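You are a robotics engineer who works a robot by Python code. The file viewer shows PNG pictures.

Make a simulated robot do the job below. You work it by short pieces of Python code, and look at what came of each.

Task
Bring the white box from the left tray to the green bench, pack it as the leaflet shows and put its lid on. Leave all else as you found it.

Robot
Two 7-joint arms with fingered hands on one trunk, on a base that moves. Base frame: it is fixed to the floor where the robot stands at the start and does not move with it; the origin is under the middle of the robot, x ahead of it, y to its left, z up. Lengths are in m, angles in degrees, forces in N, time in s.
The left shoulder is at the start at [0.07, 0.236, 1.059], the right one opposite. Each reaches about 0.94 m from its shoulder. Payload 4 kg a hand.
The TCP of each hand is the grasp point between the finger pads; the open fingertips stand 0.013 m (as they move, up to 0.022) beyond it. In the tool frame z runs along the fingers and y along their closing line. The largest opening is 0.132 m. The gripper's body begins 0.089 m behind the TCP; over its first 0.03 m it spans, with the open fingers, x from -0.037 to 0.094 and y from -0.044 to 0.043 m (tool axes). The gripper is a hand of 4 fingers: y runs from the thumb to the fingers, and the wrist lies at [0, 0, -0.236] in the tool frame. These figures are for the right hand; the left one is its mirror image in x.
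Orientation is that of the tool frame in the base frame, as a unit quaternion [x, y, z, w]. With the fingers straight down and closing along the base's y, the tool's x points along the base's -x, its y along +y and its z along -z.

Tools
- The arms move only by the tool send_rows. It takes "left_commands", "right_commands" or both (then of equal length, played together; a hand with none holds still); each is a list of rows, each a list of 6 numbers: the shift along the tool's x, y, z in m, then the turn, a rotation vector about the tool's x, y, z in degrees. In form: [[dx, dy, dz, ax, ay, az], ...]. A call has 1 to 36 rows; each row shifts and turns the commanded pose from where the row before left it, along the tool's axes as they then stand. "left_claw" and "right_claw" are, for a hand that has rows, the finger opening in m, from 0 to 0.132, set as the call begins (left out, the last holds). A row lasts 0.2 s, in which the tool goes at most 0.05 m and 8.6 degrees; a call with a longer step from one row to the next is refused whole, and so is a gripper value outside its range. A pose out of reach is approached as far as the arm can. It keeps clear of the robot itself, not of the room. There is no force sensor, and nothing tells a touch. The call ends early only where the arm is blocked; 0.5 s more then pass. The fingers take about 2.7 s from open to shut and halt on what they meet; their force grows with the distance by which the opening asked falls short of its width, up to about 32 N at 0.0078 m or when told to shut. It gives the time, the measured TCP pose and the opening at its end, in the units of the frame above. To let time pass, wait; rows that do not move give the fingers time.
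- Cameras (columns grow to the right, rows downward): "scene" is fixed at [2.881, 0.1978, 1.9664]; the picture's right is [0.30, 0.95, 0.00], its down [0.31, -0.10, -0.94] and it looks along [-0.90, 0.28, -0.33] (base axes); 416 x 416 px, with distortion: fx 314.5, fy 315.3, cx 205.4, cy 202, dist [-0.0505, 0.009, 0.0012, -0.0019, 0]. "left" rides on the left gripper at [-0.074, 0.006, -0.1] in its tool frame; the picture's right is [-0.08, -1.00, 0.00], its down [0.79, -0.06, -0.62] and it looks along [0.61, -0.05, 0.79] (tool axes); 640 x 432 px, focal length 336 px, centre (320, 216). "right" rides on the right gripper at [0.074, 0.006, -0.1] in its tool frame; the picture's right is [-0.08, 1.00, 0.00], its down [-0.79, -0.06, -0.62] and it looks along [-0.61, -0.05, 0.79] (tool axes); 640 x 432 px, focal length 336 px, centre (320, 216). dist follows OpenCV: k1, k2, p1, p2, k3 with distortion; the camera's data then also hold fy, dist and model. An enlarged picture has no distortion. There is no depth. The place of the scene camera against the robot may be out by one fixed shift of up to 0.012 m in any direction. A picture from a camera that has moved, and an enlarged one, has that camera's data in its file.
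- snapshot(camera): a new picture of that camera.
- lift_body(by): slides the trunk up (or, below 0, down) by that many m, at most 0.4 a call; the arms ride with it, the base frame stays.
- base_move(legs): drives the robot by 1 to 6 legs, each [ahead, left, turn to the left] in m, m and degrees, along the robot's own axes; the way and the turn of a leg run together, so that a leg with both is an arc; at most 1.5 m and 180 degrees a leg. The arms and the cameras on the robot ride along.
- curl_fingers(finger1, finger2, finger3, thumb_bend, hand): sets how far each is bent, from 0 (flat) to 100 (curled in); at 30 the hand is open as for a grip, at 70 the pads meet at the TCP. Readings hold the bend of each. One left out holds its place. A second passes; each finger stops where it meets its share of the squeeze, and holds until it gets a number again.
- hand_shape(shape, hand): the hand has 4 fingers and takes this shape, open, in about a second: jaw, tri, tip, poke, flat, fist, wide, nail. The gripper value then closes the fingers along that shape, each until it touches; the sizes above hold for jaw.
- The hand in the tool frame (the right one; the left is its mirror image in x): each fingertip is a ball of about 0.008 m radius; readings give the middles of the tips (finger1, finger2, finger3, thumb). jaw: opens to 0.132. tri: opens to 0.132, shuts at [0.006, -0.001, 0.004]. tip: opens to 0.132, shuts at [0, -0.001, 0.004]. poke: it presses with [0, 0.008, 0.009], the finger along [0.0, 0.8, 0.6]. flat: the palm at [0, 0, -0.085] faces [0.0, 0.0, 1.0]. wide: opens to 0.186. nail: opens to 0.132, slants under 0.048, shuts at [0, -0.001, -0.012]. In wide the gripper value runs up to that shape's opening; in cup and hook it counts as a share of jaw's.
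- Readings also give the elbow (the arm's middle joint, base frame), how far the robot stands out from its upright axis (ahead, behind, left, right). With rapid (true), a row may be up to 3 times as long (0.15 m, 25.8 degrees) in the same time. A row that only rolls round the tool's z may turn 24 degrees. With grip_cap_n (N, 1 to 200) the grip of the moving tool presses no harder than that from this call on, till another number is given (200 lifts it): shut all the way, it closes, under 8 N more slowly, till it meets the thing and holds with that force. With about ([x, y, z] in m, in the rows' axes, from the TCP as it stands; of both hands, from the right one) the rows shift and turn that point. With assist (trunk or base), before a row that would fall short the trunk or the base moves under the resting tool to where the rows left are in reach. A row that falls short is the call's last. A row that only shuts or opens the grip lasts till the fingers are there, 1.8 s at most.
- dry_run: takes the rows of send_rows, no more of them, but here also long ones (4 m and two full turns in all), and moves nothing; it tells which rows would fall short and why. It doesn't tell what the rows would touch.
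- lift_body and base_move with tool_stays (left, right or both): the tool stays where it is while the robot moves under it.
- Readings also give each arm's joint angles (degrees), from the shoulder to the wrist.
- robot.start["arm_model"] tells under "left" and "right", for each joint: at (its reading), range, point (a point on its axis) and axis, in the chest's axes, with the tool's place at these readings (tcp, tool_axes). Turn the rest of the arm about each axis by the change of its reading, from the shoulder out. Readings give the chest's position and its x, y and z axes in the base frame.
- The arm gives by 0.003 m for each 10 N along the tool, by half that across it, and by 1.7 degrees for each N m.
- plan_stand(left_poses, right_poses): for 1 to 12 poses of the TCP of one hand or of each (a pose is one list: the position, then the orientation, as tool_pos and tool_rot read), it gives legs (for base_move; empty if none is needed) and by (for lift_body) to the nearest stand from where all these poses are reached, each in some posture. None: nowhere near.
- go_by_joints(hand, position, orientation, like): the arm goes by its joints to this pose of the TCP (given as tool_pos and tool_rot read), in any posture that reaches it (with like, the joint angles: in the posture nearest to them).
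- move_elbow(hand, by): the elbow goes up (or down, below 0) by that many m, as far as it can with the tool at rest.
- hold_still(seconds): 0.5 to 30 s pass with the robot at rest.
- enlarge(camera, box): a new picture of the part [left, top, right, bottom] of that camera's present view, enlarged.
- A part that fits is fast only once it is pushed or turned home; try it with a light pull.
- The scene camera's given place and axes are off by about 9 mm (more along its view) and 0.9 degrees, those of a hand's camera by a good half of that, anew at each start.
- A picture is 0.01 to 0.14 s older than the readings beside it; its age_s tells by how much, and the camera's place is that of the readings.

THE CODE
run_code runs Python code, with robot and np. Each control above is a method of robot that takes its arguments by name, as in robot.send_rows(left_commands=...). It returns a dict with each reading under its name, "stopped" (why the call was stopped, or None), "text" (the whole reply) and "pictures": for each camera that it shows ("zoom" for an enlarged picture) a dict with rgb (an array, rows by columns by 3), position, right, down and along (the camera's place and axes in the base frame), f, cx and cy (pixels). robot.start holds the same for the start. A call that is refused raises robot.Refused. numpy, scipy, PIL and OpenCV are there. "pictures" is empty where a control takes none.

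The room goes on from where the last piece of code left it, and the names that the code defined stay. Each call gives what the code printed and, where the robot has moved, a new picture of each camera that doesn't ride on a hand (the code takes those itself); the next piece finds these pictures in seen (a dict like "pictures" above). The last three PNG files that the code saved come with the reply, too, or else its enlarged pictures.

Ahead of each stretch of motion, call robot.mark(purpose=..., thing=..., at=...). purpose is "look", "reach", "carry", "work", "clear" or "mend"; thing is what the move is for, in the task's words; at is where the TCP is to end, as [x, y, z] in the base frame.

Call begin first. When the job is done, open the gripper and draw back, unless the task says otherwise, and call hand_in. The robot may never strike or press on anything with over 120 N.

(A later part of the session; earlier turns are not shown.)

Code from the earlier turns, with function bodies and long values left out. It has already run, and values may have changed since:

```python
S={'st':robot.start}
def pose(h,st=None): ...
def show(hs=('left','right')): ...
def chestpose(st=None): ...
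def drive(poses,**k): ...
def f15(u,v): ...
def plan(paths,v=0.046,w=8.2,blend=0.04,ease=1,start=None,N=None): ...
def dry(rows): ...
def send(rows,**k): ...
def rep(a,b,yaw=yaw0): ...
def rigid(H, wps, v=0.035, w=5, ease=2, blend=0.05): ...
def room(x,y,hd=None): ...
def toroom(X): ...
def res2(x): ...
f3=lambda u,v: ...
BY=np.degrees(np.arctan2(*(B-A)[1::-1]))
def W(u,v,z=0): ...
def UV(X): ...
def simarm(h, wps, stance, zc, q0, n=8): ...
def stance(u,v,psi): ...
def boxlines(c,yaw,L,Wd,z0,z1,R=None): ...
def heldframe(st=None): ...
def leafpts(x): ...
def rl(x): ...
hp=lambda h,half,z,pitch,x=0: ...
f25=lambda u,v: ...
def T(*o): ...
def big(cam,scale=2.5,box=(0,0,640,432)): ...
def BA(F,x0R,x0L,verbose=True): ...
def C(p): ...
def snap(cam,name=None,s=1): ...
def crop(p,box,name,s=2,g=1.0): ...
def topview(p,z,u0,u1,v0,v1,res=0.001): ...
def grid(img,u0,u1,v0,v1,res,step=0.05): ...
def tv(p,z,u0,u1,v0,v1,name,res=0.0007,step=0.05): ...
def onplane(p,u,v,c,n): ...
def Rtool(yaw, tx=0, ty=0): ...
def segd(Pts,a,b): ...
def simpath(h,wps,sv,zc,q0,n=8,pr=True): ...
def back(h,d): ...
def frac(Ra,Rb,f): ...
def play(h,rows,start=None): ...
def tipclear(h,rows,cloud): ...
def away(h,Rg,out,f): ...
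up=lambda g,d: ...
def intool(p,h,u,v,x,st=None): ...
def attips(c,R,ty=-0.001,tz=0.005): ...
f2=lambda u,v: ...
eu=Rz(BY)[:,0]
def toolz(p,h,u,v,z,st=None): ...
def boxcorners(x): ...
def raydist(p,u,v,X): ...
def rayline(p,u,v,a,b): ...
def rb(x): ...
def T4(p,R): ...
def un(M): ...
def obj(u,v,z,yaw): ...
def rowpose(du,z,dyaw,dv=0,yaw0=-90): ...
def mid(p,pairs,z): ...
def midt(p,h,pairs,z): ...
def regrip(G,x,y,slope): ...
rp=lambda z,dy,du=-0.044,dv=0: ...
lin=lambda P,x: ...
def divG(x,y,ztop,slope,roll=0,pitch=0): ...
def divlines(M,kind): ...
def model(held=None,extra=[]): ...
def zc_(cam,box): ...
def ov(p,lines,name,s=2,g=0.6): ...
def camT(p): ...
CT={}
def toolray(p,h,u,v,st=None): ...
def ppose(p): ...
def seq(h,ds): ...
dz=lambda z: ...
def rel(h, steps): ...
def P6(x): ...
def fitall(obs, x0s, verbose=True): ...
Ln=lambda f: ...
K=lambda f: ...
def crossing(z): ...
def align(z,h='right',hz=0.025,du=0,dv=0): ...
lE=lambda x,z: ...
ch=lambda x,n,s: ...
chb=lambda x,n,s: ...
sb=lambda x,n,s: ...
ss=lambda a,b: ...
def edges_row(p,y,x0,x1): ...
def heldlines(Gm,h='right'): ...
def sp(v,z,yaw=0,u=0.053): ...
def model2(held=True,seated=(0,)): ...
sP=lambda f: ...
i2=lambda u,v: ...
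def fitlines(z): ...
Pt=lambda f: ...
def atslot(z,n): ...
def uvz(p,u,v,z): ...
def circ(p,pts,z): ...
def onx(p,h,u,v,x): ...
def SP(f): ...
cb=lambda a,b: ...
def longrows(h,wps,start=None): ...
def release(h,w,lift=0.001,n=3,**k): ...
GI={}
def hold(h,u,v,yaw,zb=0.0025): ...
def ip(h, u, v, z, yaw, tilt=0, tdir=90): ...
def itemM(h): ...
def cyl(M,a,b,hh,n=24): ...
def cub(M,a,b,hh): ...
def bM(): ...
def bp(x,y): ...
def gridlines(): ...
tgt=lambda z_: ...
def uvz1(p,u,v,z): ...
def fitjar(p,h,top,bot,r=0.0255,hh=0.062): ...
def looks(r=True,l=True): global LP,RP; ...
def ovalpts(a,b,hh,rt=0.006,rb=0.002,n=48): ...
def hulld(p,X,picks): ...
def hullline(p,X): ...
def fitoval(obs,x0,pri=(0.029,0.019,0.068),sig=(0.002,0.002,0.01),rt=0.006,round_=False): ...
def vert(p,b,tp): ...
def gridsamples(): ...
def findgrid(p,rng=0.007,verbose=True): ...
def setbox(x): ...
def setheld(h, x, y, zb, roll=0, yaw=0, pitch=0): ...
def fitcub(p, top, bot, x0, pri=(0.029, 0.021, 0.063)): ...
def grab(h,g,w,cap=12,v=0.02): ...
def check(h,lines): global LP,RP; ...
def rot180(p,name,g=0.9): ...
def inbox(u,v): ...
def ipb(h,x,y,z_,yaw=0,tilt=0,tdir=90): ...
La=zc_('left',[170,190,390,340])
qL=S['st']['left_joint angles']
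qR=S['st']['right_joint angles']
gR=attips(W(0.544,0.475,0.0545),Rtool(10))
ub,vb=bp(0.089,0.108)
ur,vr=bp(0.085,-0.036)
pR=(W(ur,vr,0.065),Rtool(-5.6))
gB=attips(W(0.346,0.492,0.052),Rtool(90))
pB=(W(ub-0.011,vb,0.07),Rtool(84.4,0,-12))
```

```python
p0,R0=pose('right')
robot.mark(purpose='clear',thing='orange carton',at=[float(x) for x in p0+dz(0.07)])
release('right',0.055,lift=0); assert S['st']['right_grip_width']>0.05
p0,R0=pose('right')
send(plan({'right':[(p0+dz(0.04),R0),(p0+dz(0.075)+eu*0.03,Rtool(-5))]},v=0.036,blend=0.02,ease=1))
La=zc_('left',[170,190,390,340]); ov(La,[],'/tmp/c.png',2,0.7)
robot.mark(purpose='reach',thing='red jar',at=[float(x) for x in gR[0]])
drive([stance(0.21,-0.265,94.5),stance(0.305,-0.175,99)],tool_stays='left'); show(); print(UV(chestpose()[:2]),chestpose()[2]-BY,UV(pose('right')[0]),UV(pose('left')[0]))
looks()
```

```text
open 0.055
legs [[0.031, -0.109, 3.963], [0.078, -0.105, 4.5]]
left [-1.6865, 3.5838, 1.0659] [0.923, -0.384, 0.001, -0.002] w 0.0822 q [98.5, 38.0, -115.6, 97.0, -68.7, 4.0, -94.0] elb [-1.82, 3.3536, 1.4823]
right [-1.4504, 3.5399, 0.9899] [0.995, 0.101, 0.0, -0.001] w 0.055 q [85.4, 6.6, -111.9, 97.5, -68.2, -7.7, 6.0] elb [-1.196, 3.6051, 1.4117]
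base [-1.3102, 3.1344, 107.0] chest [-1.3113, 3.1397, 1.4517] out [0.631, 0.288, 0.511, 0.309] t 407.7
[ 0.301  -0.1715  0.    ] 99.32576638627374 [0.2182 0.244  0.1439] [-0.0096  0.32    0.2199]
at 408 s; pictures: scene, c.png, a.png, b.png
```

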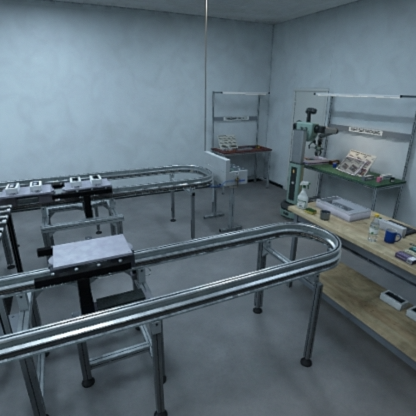

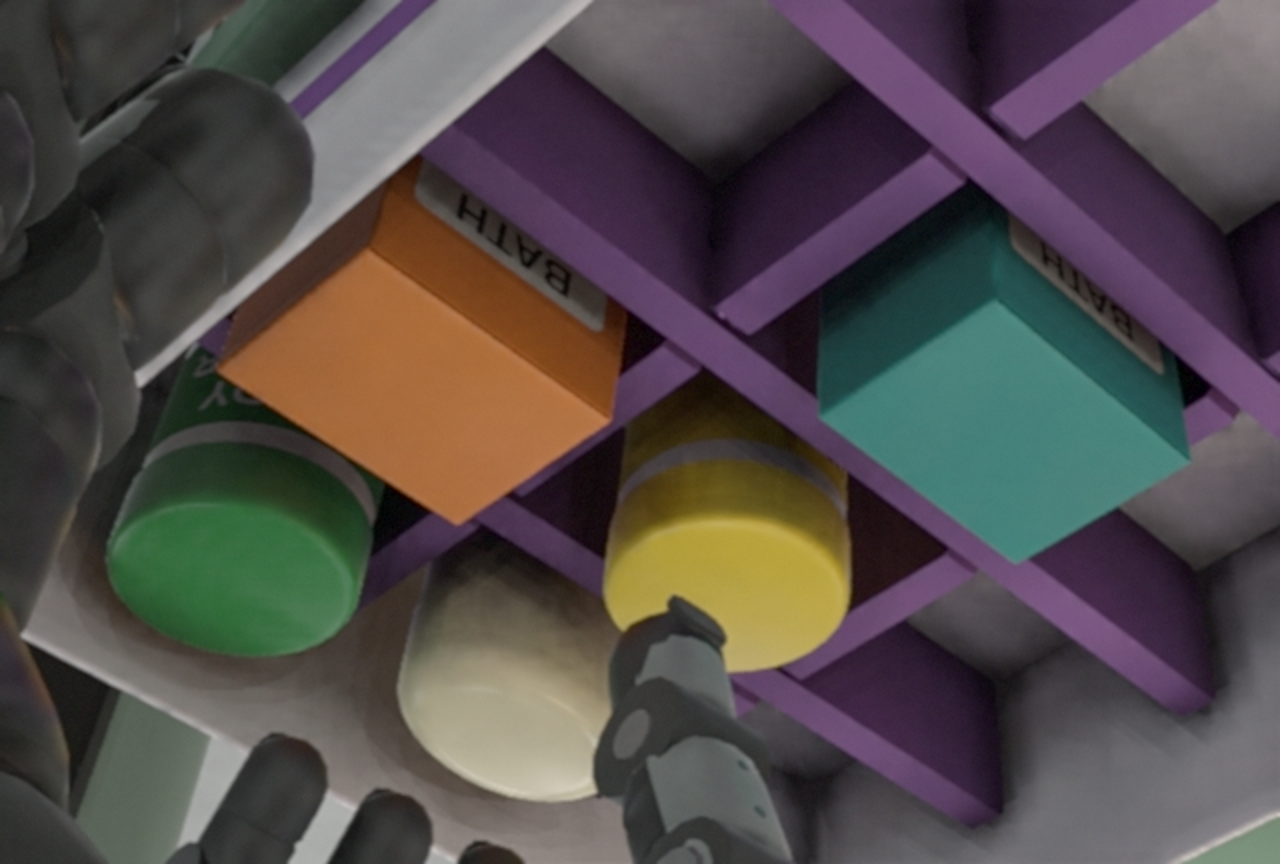

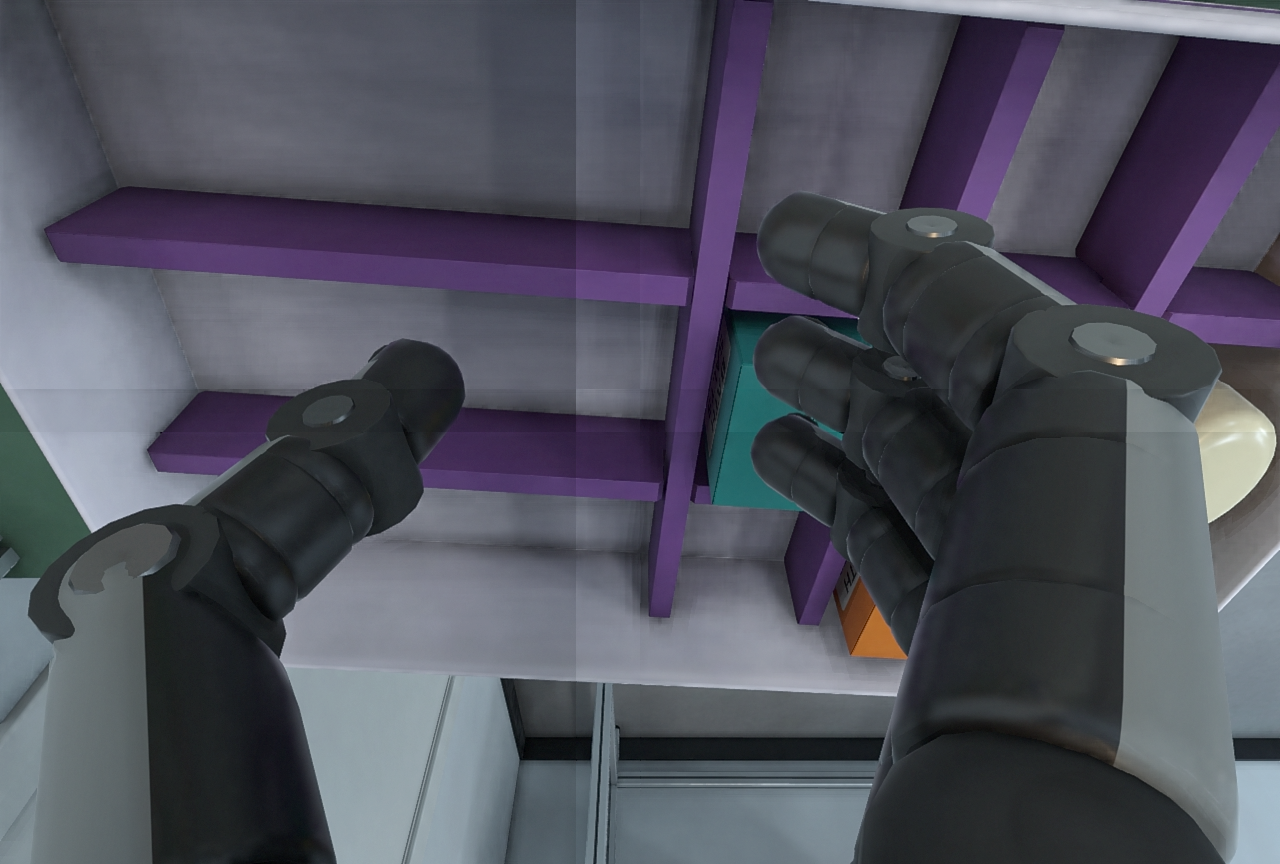

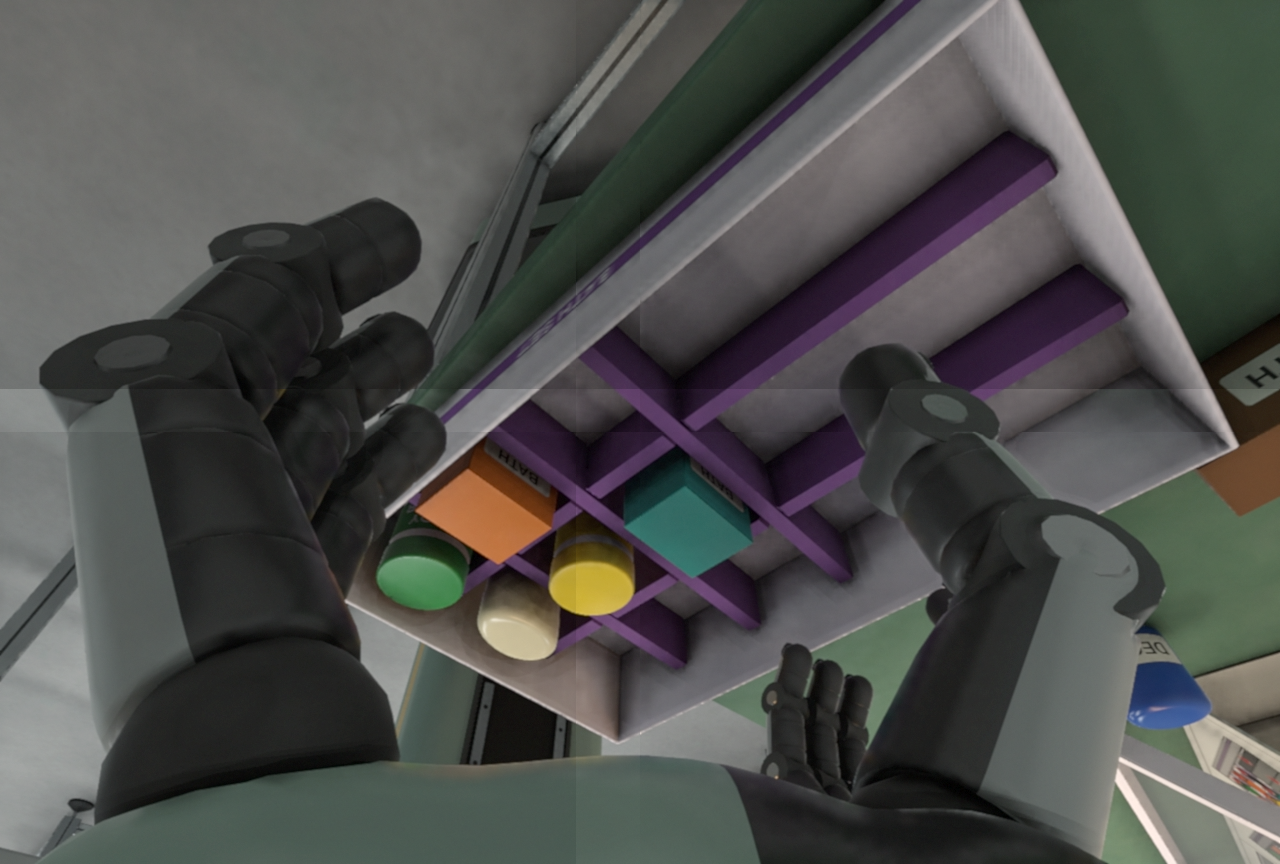

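```python
x=findgrid(LP); xr=findgrid(RP); setbox((x+xr)/2)
gR=attips(W(0.544,0.475,0.0545),Rtool(12))
wps=[(W(0.52,0.46,0.135),Rtool(11)),up(gR,0.048)]
rows=plan({'right':wps},v=0.044,blend=0.02,ease=2); dry(rows)
send(rows,right_claw=0.072); show(('right',)); print(UV(pose('right')[0])); looks(l=False); R83=RP
```

```text
left grid [ 0.1481  0.2179 -5.7157] score 402
right grid [ 0.144   0.2214 -4.9662] score 248
12 rows: every row is in reach
right fingertips at the last pose, as now bent (base frame): [[-1.124, 3.787, 0.948], [-1.146, 3.779, 0.948], [-1.168, 3.771, 0.948], [-1.171, 3.848, 0.949]]
right [-1.1596, 3.8112, 0.9539] [0.985, 0.171, 0.0, 0.0] w 0.0712 q [86.7, 35.7, -124.5, 67.5, -54.6, 10.4, -56.4] elb [-1.0182, 3.6102, 1.4224]
base [-1.3102, 3.1344, 107.0] chest [-1.3105, 3.1407, 1.4567] out [0.677, 0.288, 0.508, 0.499] t 410.9
[0.5435 0.4728 0.1079]
at 411 s; pictures: scene, a.png
```

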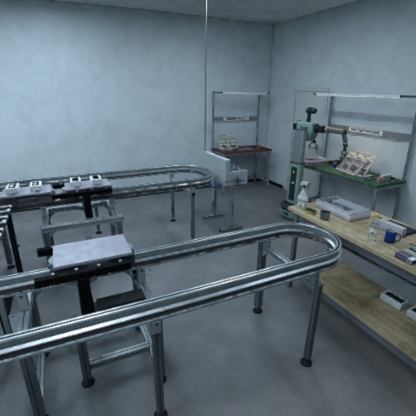

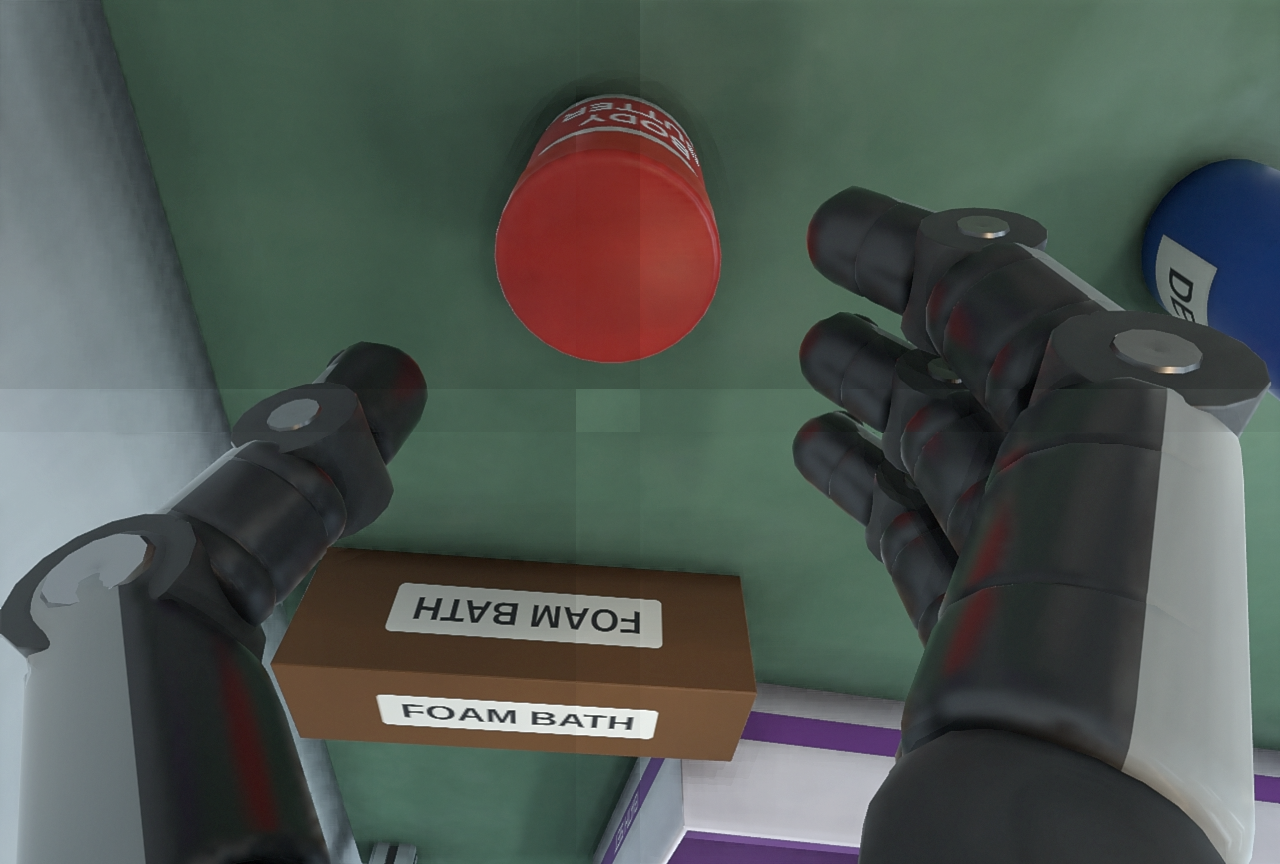

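```python
xb=fitcub(R83,{(-1,-1):(757,692),(-1,1):(731,761),(1,-1):(271,661),(1,1):(300,737)},{(-1,-1):(740,575),(1,-1):(329,547)},[0.346,0.492,90],pri=(0.0925,0.0275,0.063))
xq=fitoval([(R83,[(495,255),(510,312),(555,352),(612,362),(672,346),(710,302),(721,255),(548,130),(578,102),(618,94),(660,105),(686,133)])],[0.544,0.475,0],pri=(0.0255,0.0255,0.065),sig=(0.001,0.001,0.002),rt=0.003,round_=True)
gR=attips(W(xq[0],xq[1],0.0545),Rtool(12)); grab('right',gR,0.03)
p0,R0=pose('right'); c=UV(p0+R0@[-0.0005,0.0015,0]); hold('right',c[0],c[1],12)
looks(l=False); R84=RP
robot.mark(purpose='carry',thing='red jar',at=[float(x) for x in ipb('right',0.085,-0.035,0.007)[0]])
wps=[(p0+dz(0.10)-eu*0.01,R0),ipb('right',0.095,-0.025,0.108,1),ipb('right',0.085,-0.035,0.080)]
send(plan({'right':wps},v=0.042,w=8,blend=[0.03,0.02],ease=2)); print(S['st']['right_fingertips'],UV(itemM('right')[:3,3]))
xl,xr=check('right',cyl(itemM('right'),0.025,0.025,0.065))
```

```text
[ 0.3465  0.4935 91.7694  0.094   0.0278  0.0593] [-0.3 -0.   0.2  0.  -0.3  0.4  0.6 -0.2  0.   0.4 -0.2 -0.6  0.5  0.1 -0.7]
[0.5477 0.4767 1.319  0.0259 0.0255 0.0637] [ 0.5  1.5  0.7 -1.9 -0.6 -0.   1.5 -1.4 -0.3 -0.4  0.8 -0.7  0.4  0.  -0.7  0. ]
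aim [0.5479 0.4757 0.0595] at [0.5506 0.4763 0.0581] [0.5506 0.4764 0.0584] 0.0432 [[0.0227, 0.0237, 0.0038], [0.0006, 0.0339, 0.0047], [-0.0236, 0.0265, 0.0054], [0.0, -0.0316, 0.0033]]
item->tool [0.0005 0.0015 0.0559]
[[0.023, 0.0235, 0.0046], [0.001, 0.0331, 0.0058], [-0.0236, 0.0265, 0.0054], [0.0, -0.0316, 0.0033]] [0.2253 0.1789 0.0813]
left grid [ 0.1468  0.2193 -5.7731] score 406
right grid [ 0.1424  0.2227 -4.9585] score 188
left item in box [ 0.0821 -0.0322  0.0813]
right item in box [ 0.0863 -0.0365  0.0813]
at 418 s; pictures: scene, b.png, a.png
```

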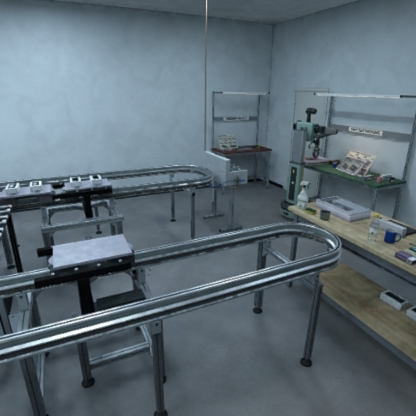

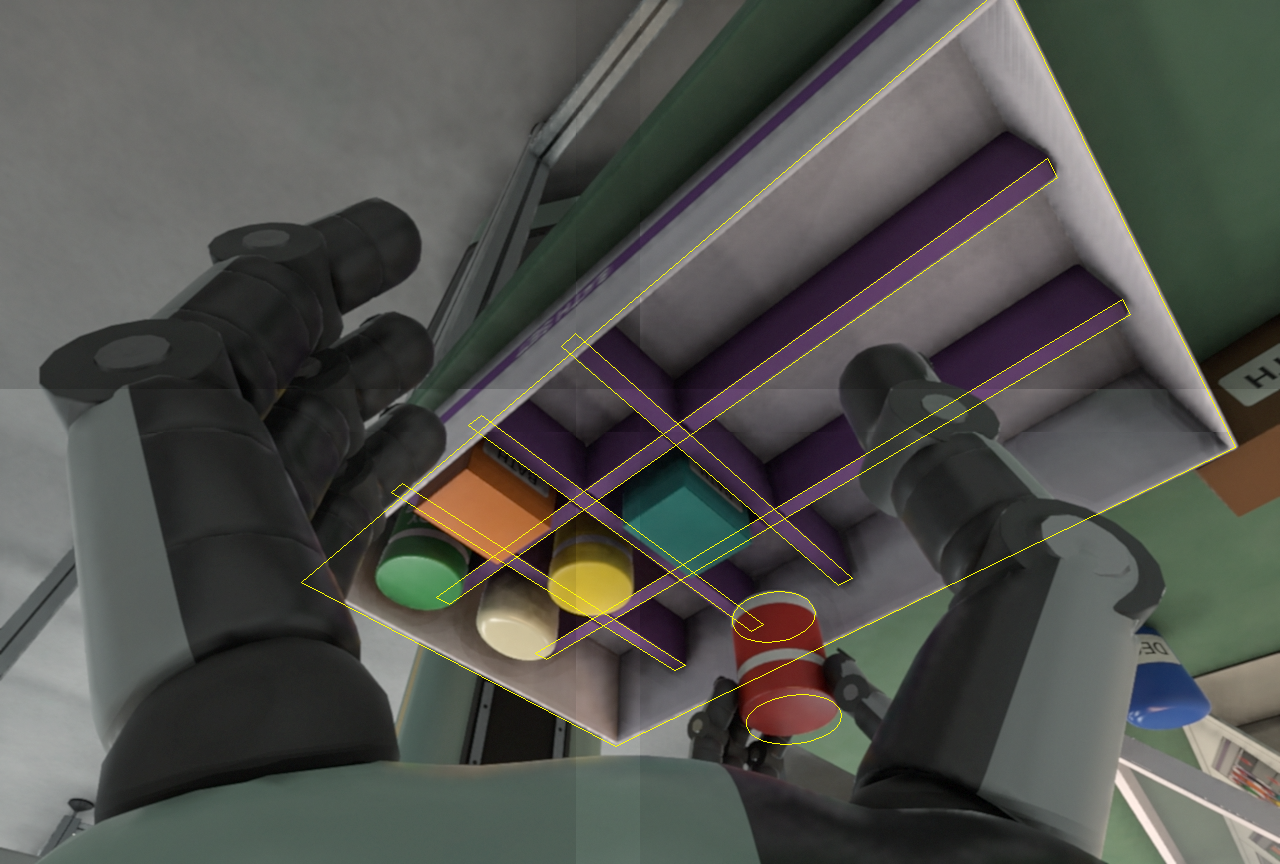

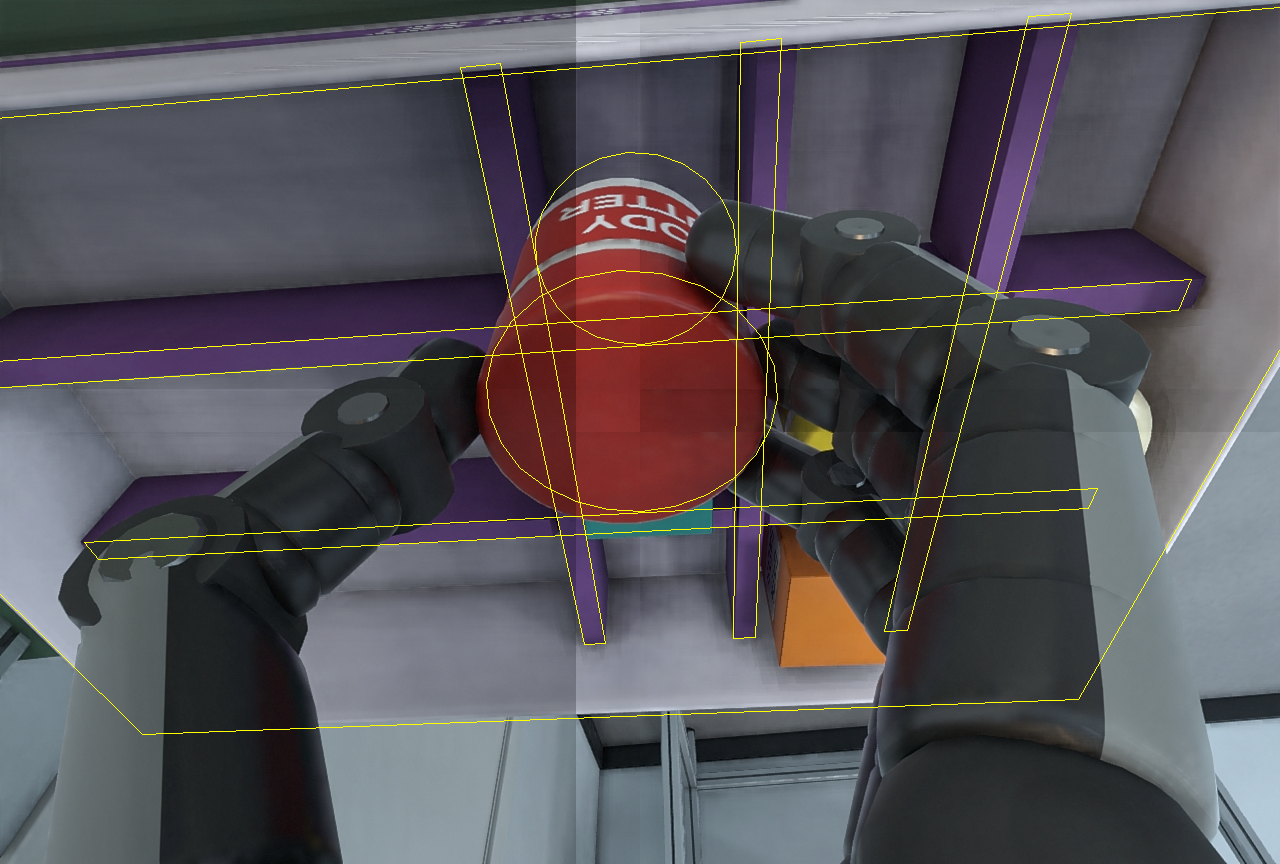

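```python
setbox((xl+xr)/2); ex=bM()[:3,0]; ey=bM()[:3,1]
p0,R0=pose('right')
send(plan({'right':[(p0-ey*0.0025+dz(-0.02),R0),(p0-ey*0.0025+dz(-0.0735),R0)]},v=0.02,blend=0.005,ease=2)); print(UV(itemM('right')[:3,3]),S['st']['right_fingertips'])
looks(l=False); La=zc_('left',[270,200,490,350]); ov(La,[],'/tmp/b.png',2,0.7)
gB=attips(W(0.3465,0.4935,0.0525),Rtool(91.8))
p0,R0=pose('right')
wps=[(p0+dz(0.065),R0),(W(0.34,0.47,0.125),Rtool(88)),up(gB,0.045),gB]
dry(longrows('right',wps))
```

```text
[0.2251 0.1761 0.0088] [[0.0229, 0.0223, 0.0034], [-0.0003, 0.0329, 0.0059], [-0.0236, 0.0265, 0.0054], [0.0, -0.0316, 0.0033]]
4 rows: every row is in reach
right fingertips at the last pose, as now bent (base frame): [[-1.337, 3.83, 0.9], [-1.322, 3.809, 0.899], [-1.325, 3.785, 0.899], [-1.386, 3.798, 0.901]]
at 419 s; pictures: scene, a.png, b.png
```

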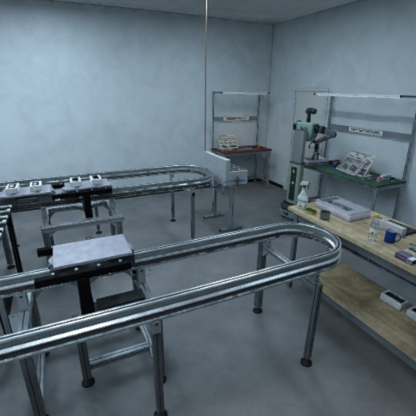

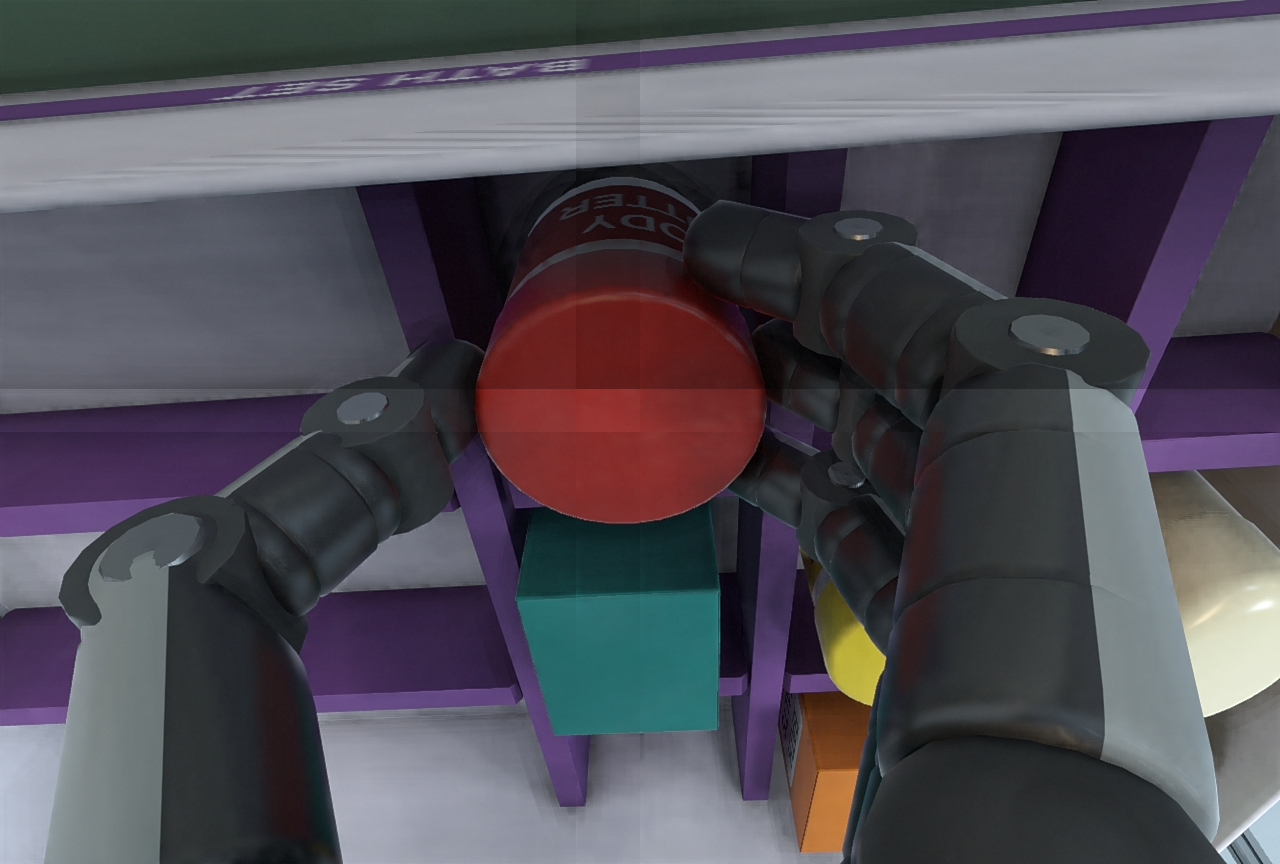

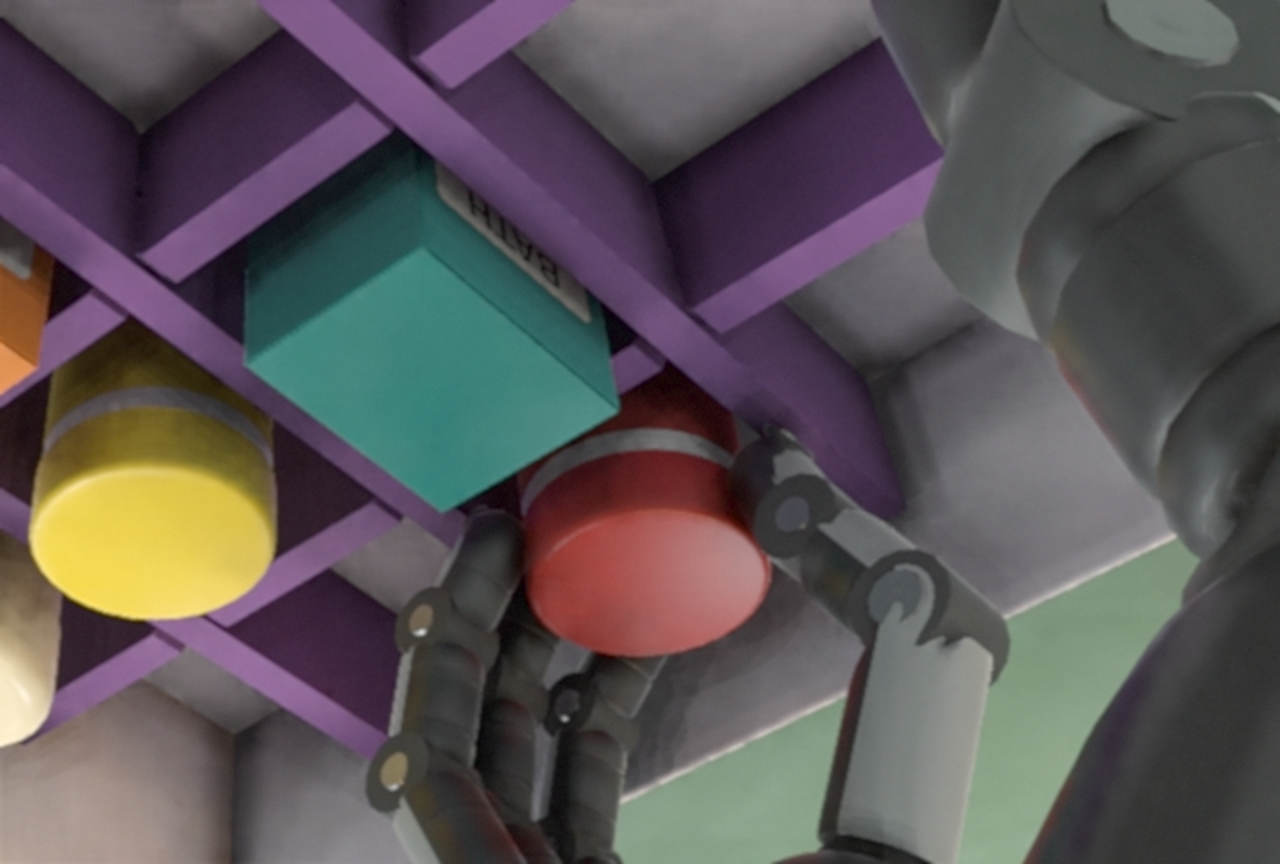

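```python
print('wall',uvz1(R83,100,0,0.0025),uvz1(R83,230,440,0.0025))
robot.mark(purpose='clear',thing='red jar',at=[float(x) for x in p0+dz(0.06)])
release('right',0.060,lift=0); assert S['st']['right_grip_width']>0.052
p0,R0=pose('right')
robot.mark(purpose='reach',thing='brown carton',at=[float(x) for x in gB[0]])
wps=[(p0+dz(0.065),R0),(W(0.335,0.465,0.125),Rtool(88)),up(gB,0.045)]
send(plan({'right':wps},v=0.044,w=8.2,blend=[0.03,0.02],ease=2),right_claw=0.076); show(('right',)); print(UV(pose('right')[0])); looks(); R85=RP
```

```text
wall [0.5777 0.6166] [0.4289 0.6181]
open 0.0607
right [-1.3556, 3.8021, 0.9491] [0.645, 0.764, 0.003, -0.003] w 0.0755 q [84.9, 8.7, -126.9, 50.9, -55.7, 17.8, -122.8] elb [-1.1791, 3.6079, 1.3983]
base [-1.3102, 3.1344, 107.0] chest [-1.3113, 3.1413, 1.4505] out [0.751, 0.288, 0.51, 0.347] t 425.9
[0.3481 0.4907 0.1031]
at 426 s; pictures: scene, a.png, b.png
```

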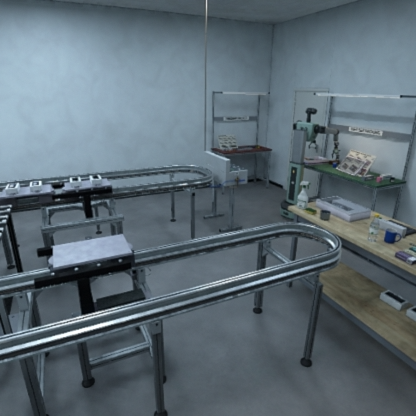

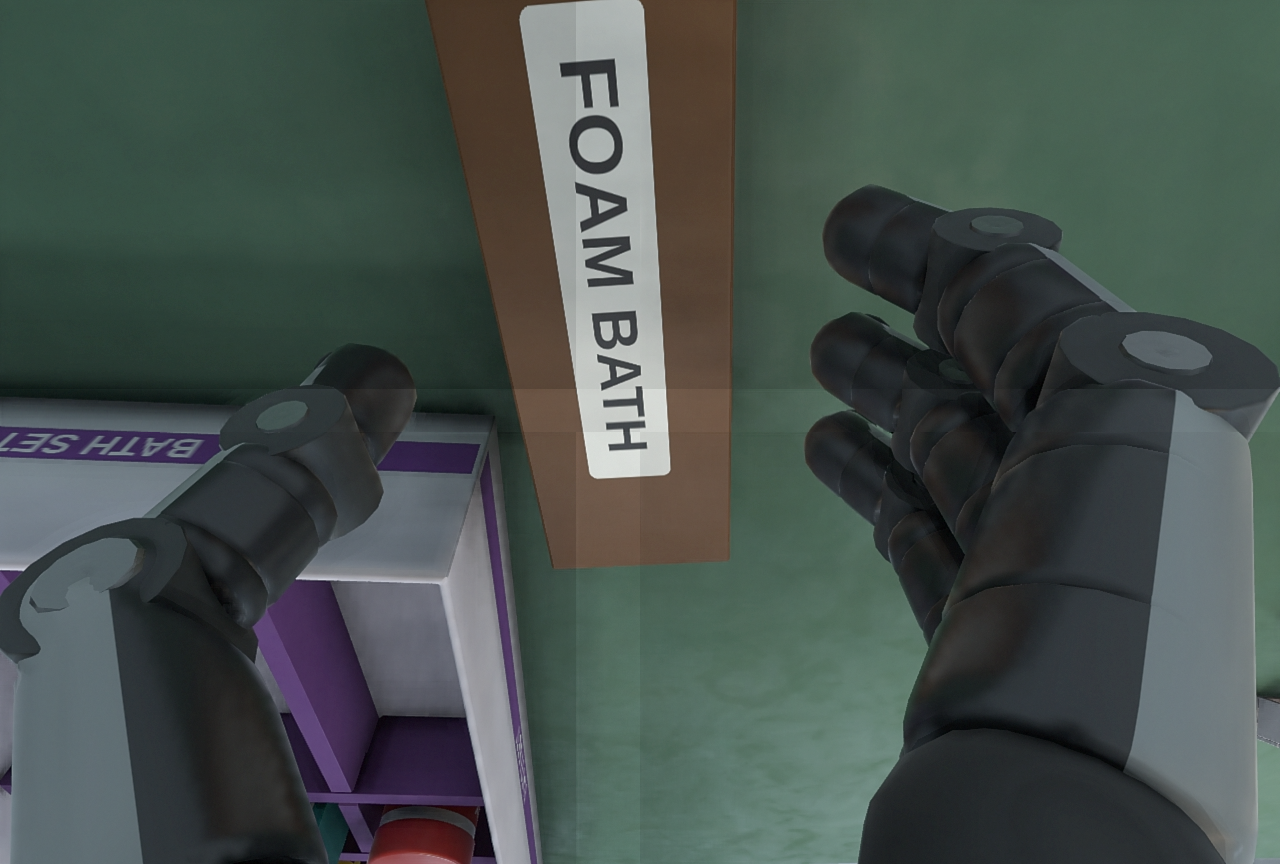

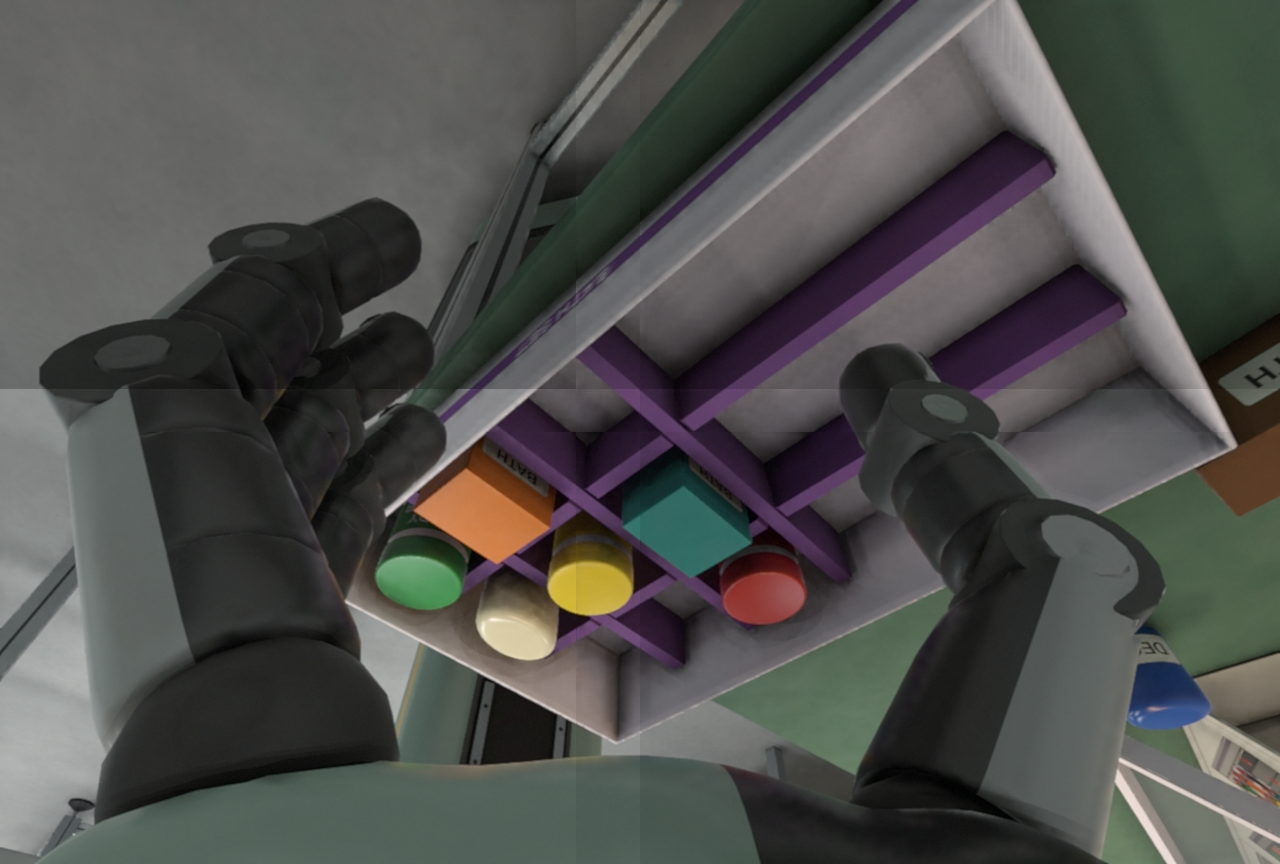

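```python
for zt in(0.060,0.062,0.064):
    a=[uvz1(R85,*q,zt) for q in((425,2),(737,2),(553,568),(729,560),(582,0),(630,477))]
    print(zt,np.round(a,4).tolist(),np.linalg.norm(a[2]-a[3]).round(4))
zt=0.062; a=np.array([uvz1(R85,*q,zt) for q in((425,2),(737,2),(553,568),(729,560),(582,0),(630,477))])
d=(a[0]+a[1]-a[2]-a[3]); yaw=np.degrees(np.arctan2(d[1],d[0])); c=(a[2]+a[3])/2+0.094*d/np.linalg.norm(d); print(c,yaw,(a[4]+a[5])/2)
gB=attips(W(c[0],c[1],0.0515),Rtool(yaw)); grab('right',gB,0.03,cap=22)
looks(l=False); R86=RP
```

```text
0.06 [[0.3155, 0.5487], [0.3733, 0.5462], [0.3201, 0.3931], [0.377, 0.3947], [0.3446, 0.5477], [0.3472, 0.431]] 0.0569
0.062 [[0.316, 0.5489], [0.373, 0.5463], [0.3206, 0.3953], [0.3768, 0.3969], [0.3448, 0.5479], [0.3473, 0.4327]] 0.0561
0.064 [[0.3166, 0.549], [0.3728, 0.5465], [0.3211, 0.3975], [0.3765, 0.3991], [0.3449, 0.548], [0.3475, 0.4345]] 0.0554
[0.3461 0.4901] 91.57713971119053 [0.3461 0.4903]
aim [0.3471 0.4901 0.0565] at [0.3495 0.4879 0.0567] [0.3485 0.4889 0.0552] 0.0505 [[0.0221, 0.0328, 0.0044], [-0.0001, 0.0326, 0.0048], [-0.0228, 0.0328, 0.0054], [0.0001, -0.0352, 0.0029]]
at 430 s; pictures: scene, a.png
```

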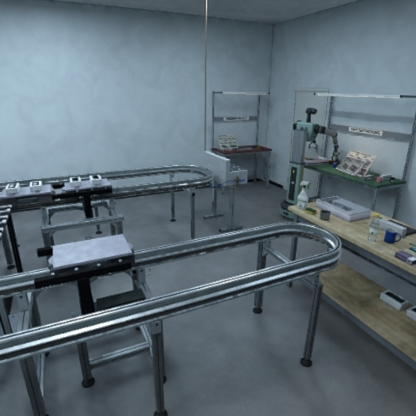

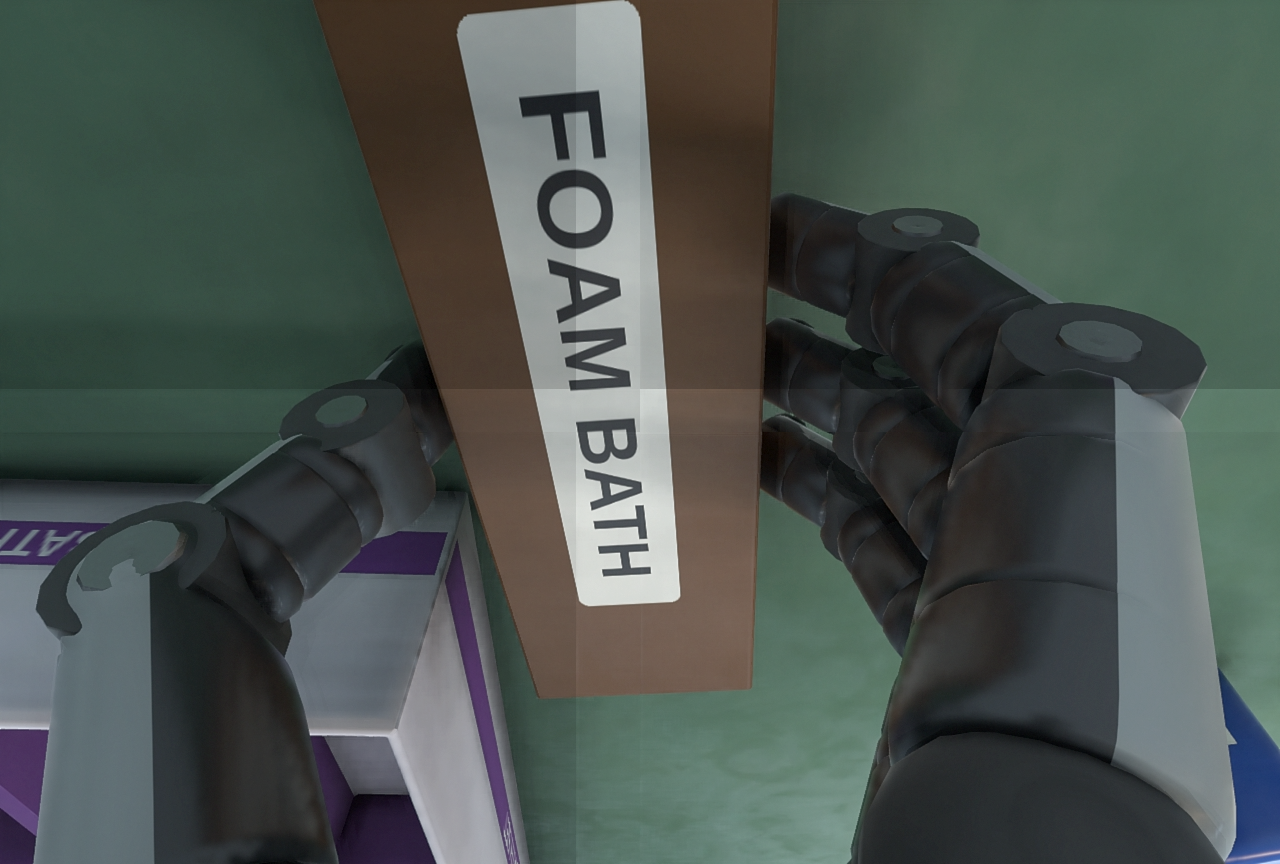

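```python
def longinhand(p,h,near,far,lab,wd=0.0553):
    P=lambda q,zt:toolz(p,h,*q,zt)
    zt=-0.007
    for _ in range(3): zt=CT[h][2,3]+(zt-CT[h][2,3])*wd/np.linalg.norm(P(far[0],zt)-P(far[1],zt))
    a=(P(near[0],zt)+P(near[1],zt))/2; b=(P(far[0],zt)+P(far[1],zt))/2; c=(P(lab[0],zt)+P(lab[1],zt))/2
    sl=(a-b)[1]/(a-b)[0]; print('zt',round(zt,4),'near w',abs(P(near[0],zt)-P(near[1],zt))[1].round(4),'end',b.round(4),'label centre',c.round(4),'yaw',np.degrees(np.arctan(sl)).round(2)); return zt,c,sl,a,b
zt,c,sl,a,b=longinhand(R86,'right',((315,2),(777,2)),((538,698),(752,688)),((548,8),(630,604)))
setheld('right',c[0],b[1]+sl*(c[0]-b[0]),0.0535,0,-np.degrees(np.arctan(sl)))
p0,R0=pose('right')
fin=ipb('right',0.0885,0.108,0.0165,90,12,180)
robot.mark(purpose='carry',thing='brown carton',at=[float(x) for x in fin[0]])
wps=[(p0+dz(0.10)+eu*0.004,R0),ipb('right',0.095,0.12,0.11,90,6,180),ipb('right',0.087,0.108,0.095,90,7,180)]
rows=plan({'right':wps},v=0.036,w=8,blend=[0.02,0.015],ease=2); dry(rows)
print([tuple(UV((T4(p,R)@np.linalg.inv(GI['right']))[:3,3]).round(3).tolist()) for p,R in play('right',rows)])
send(rows); show(('right',)); print(S['st']['right_fingertips'],UV(itemM('right')[:3,3]))
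xl,xr=check('right',cub(itemM('right'),0.094,0.0277,0.060)); R87,L87=RP,LP
```

```text
zt -0.0071 near w 0.0558 end [-0.0892 -0.0013 -0.0071] label centre [ 0.0041 -0.0019 -0.0071] yaw -0.32
11 rows: every row is in reach
right fingertips at the last pose, as now bent (base frame): [[-1.411, 3.64, 0.994], [-1.41, 3.617, 0.994], [-1.409, 3.594, 0.994], [-1.477, 3.614, 0.988]]
[(0.347, 0.493, 0.002), (0.347, 0.493, 0.013), (0.348, 0.493, 0.036), (0.349, 0.493, 0.07), (0.345, 0.485, 0.1), (0.328, 0.457, 0.103), (0.311, 0.428, 0.105), (0.293, 0.4, 0.106), (0.275, 0.372, 0.108), (0.258, 0.343, 0.109), (0.246, 0.326, 0.103), (0.241, 0.32, 0.095)]
right [-1.4447, 3.6153, 0.9968] [0.691, 0.72, 0.044, 0.043] w 0.0506 q [89.6, 1.8, -116.4, 81.6, -70.7, 3.7, -85.0] elb [-1.2233, 3.5996, 1.4343]
base [-1.3102, 3.1344, 107.0] chest [-1.3123, 3.14, 1.4496] out [0.632, 0.288, 0.51, 0.304] t 433.2
[[0.0221, 0.0328, 0.0044], [-0.0003, 0.0323, 0.0048], [-0.0237, 0.0313, 0.0049], [0.0001, -0.0352, 0.0029]] [0.2393 0.3215 0.0975]
left grid [ 0.1467  0.219  -5.7428] score 404
right grid [ 0.1435  0.2167 -4.8116] score 154
left item in box [0.0819 0.1112 0.0975]
right item in box [0.0867 0.1125 0.0975]
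at 433 s; pictures: scene, b.png, a.png
```

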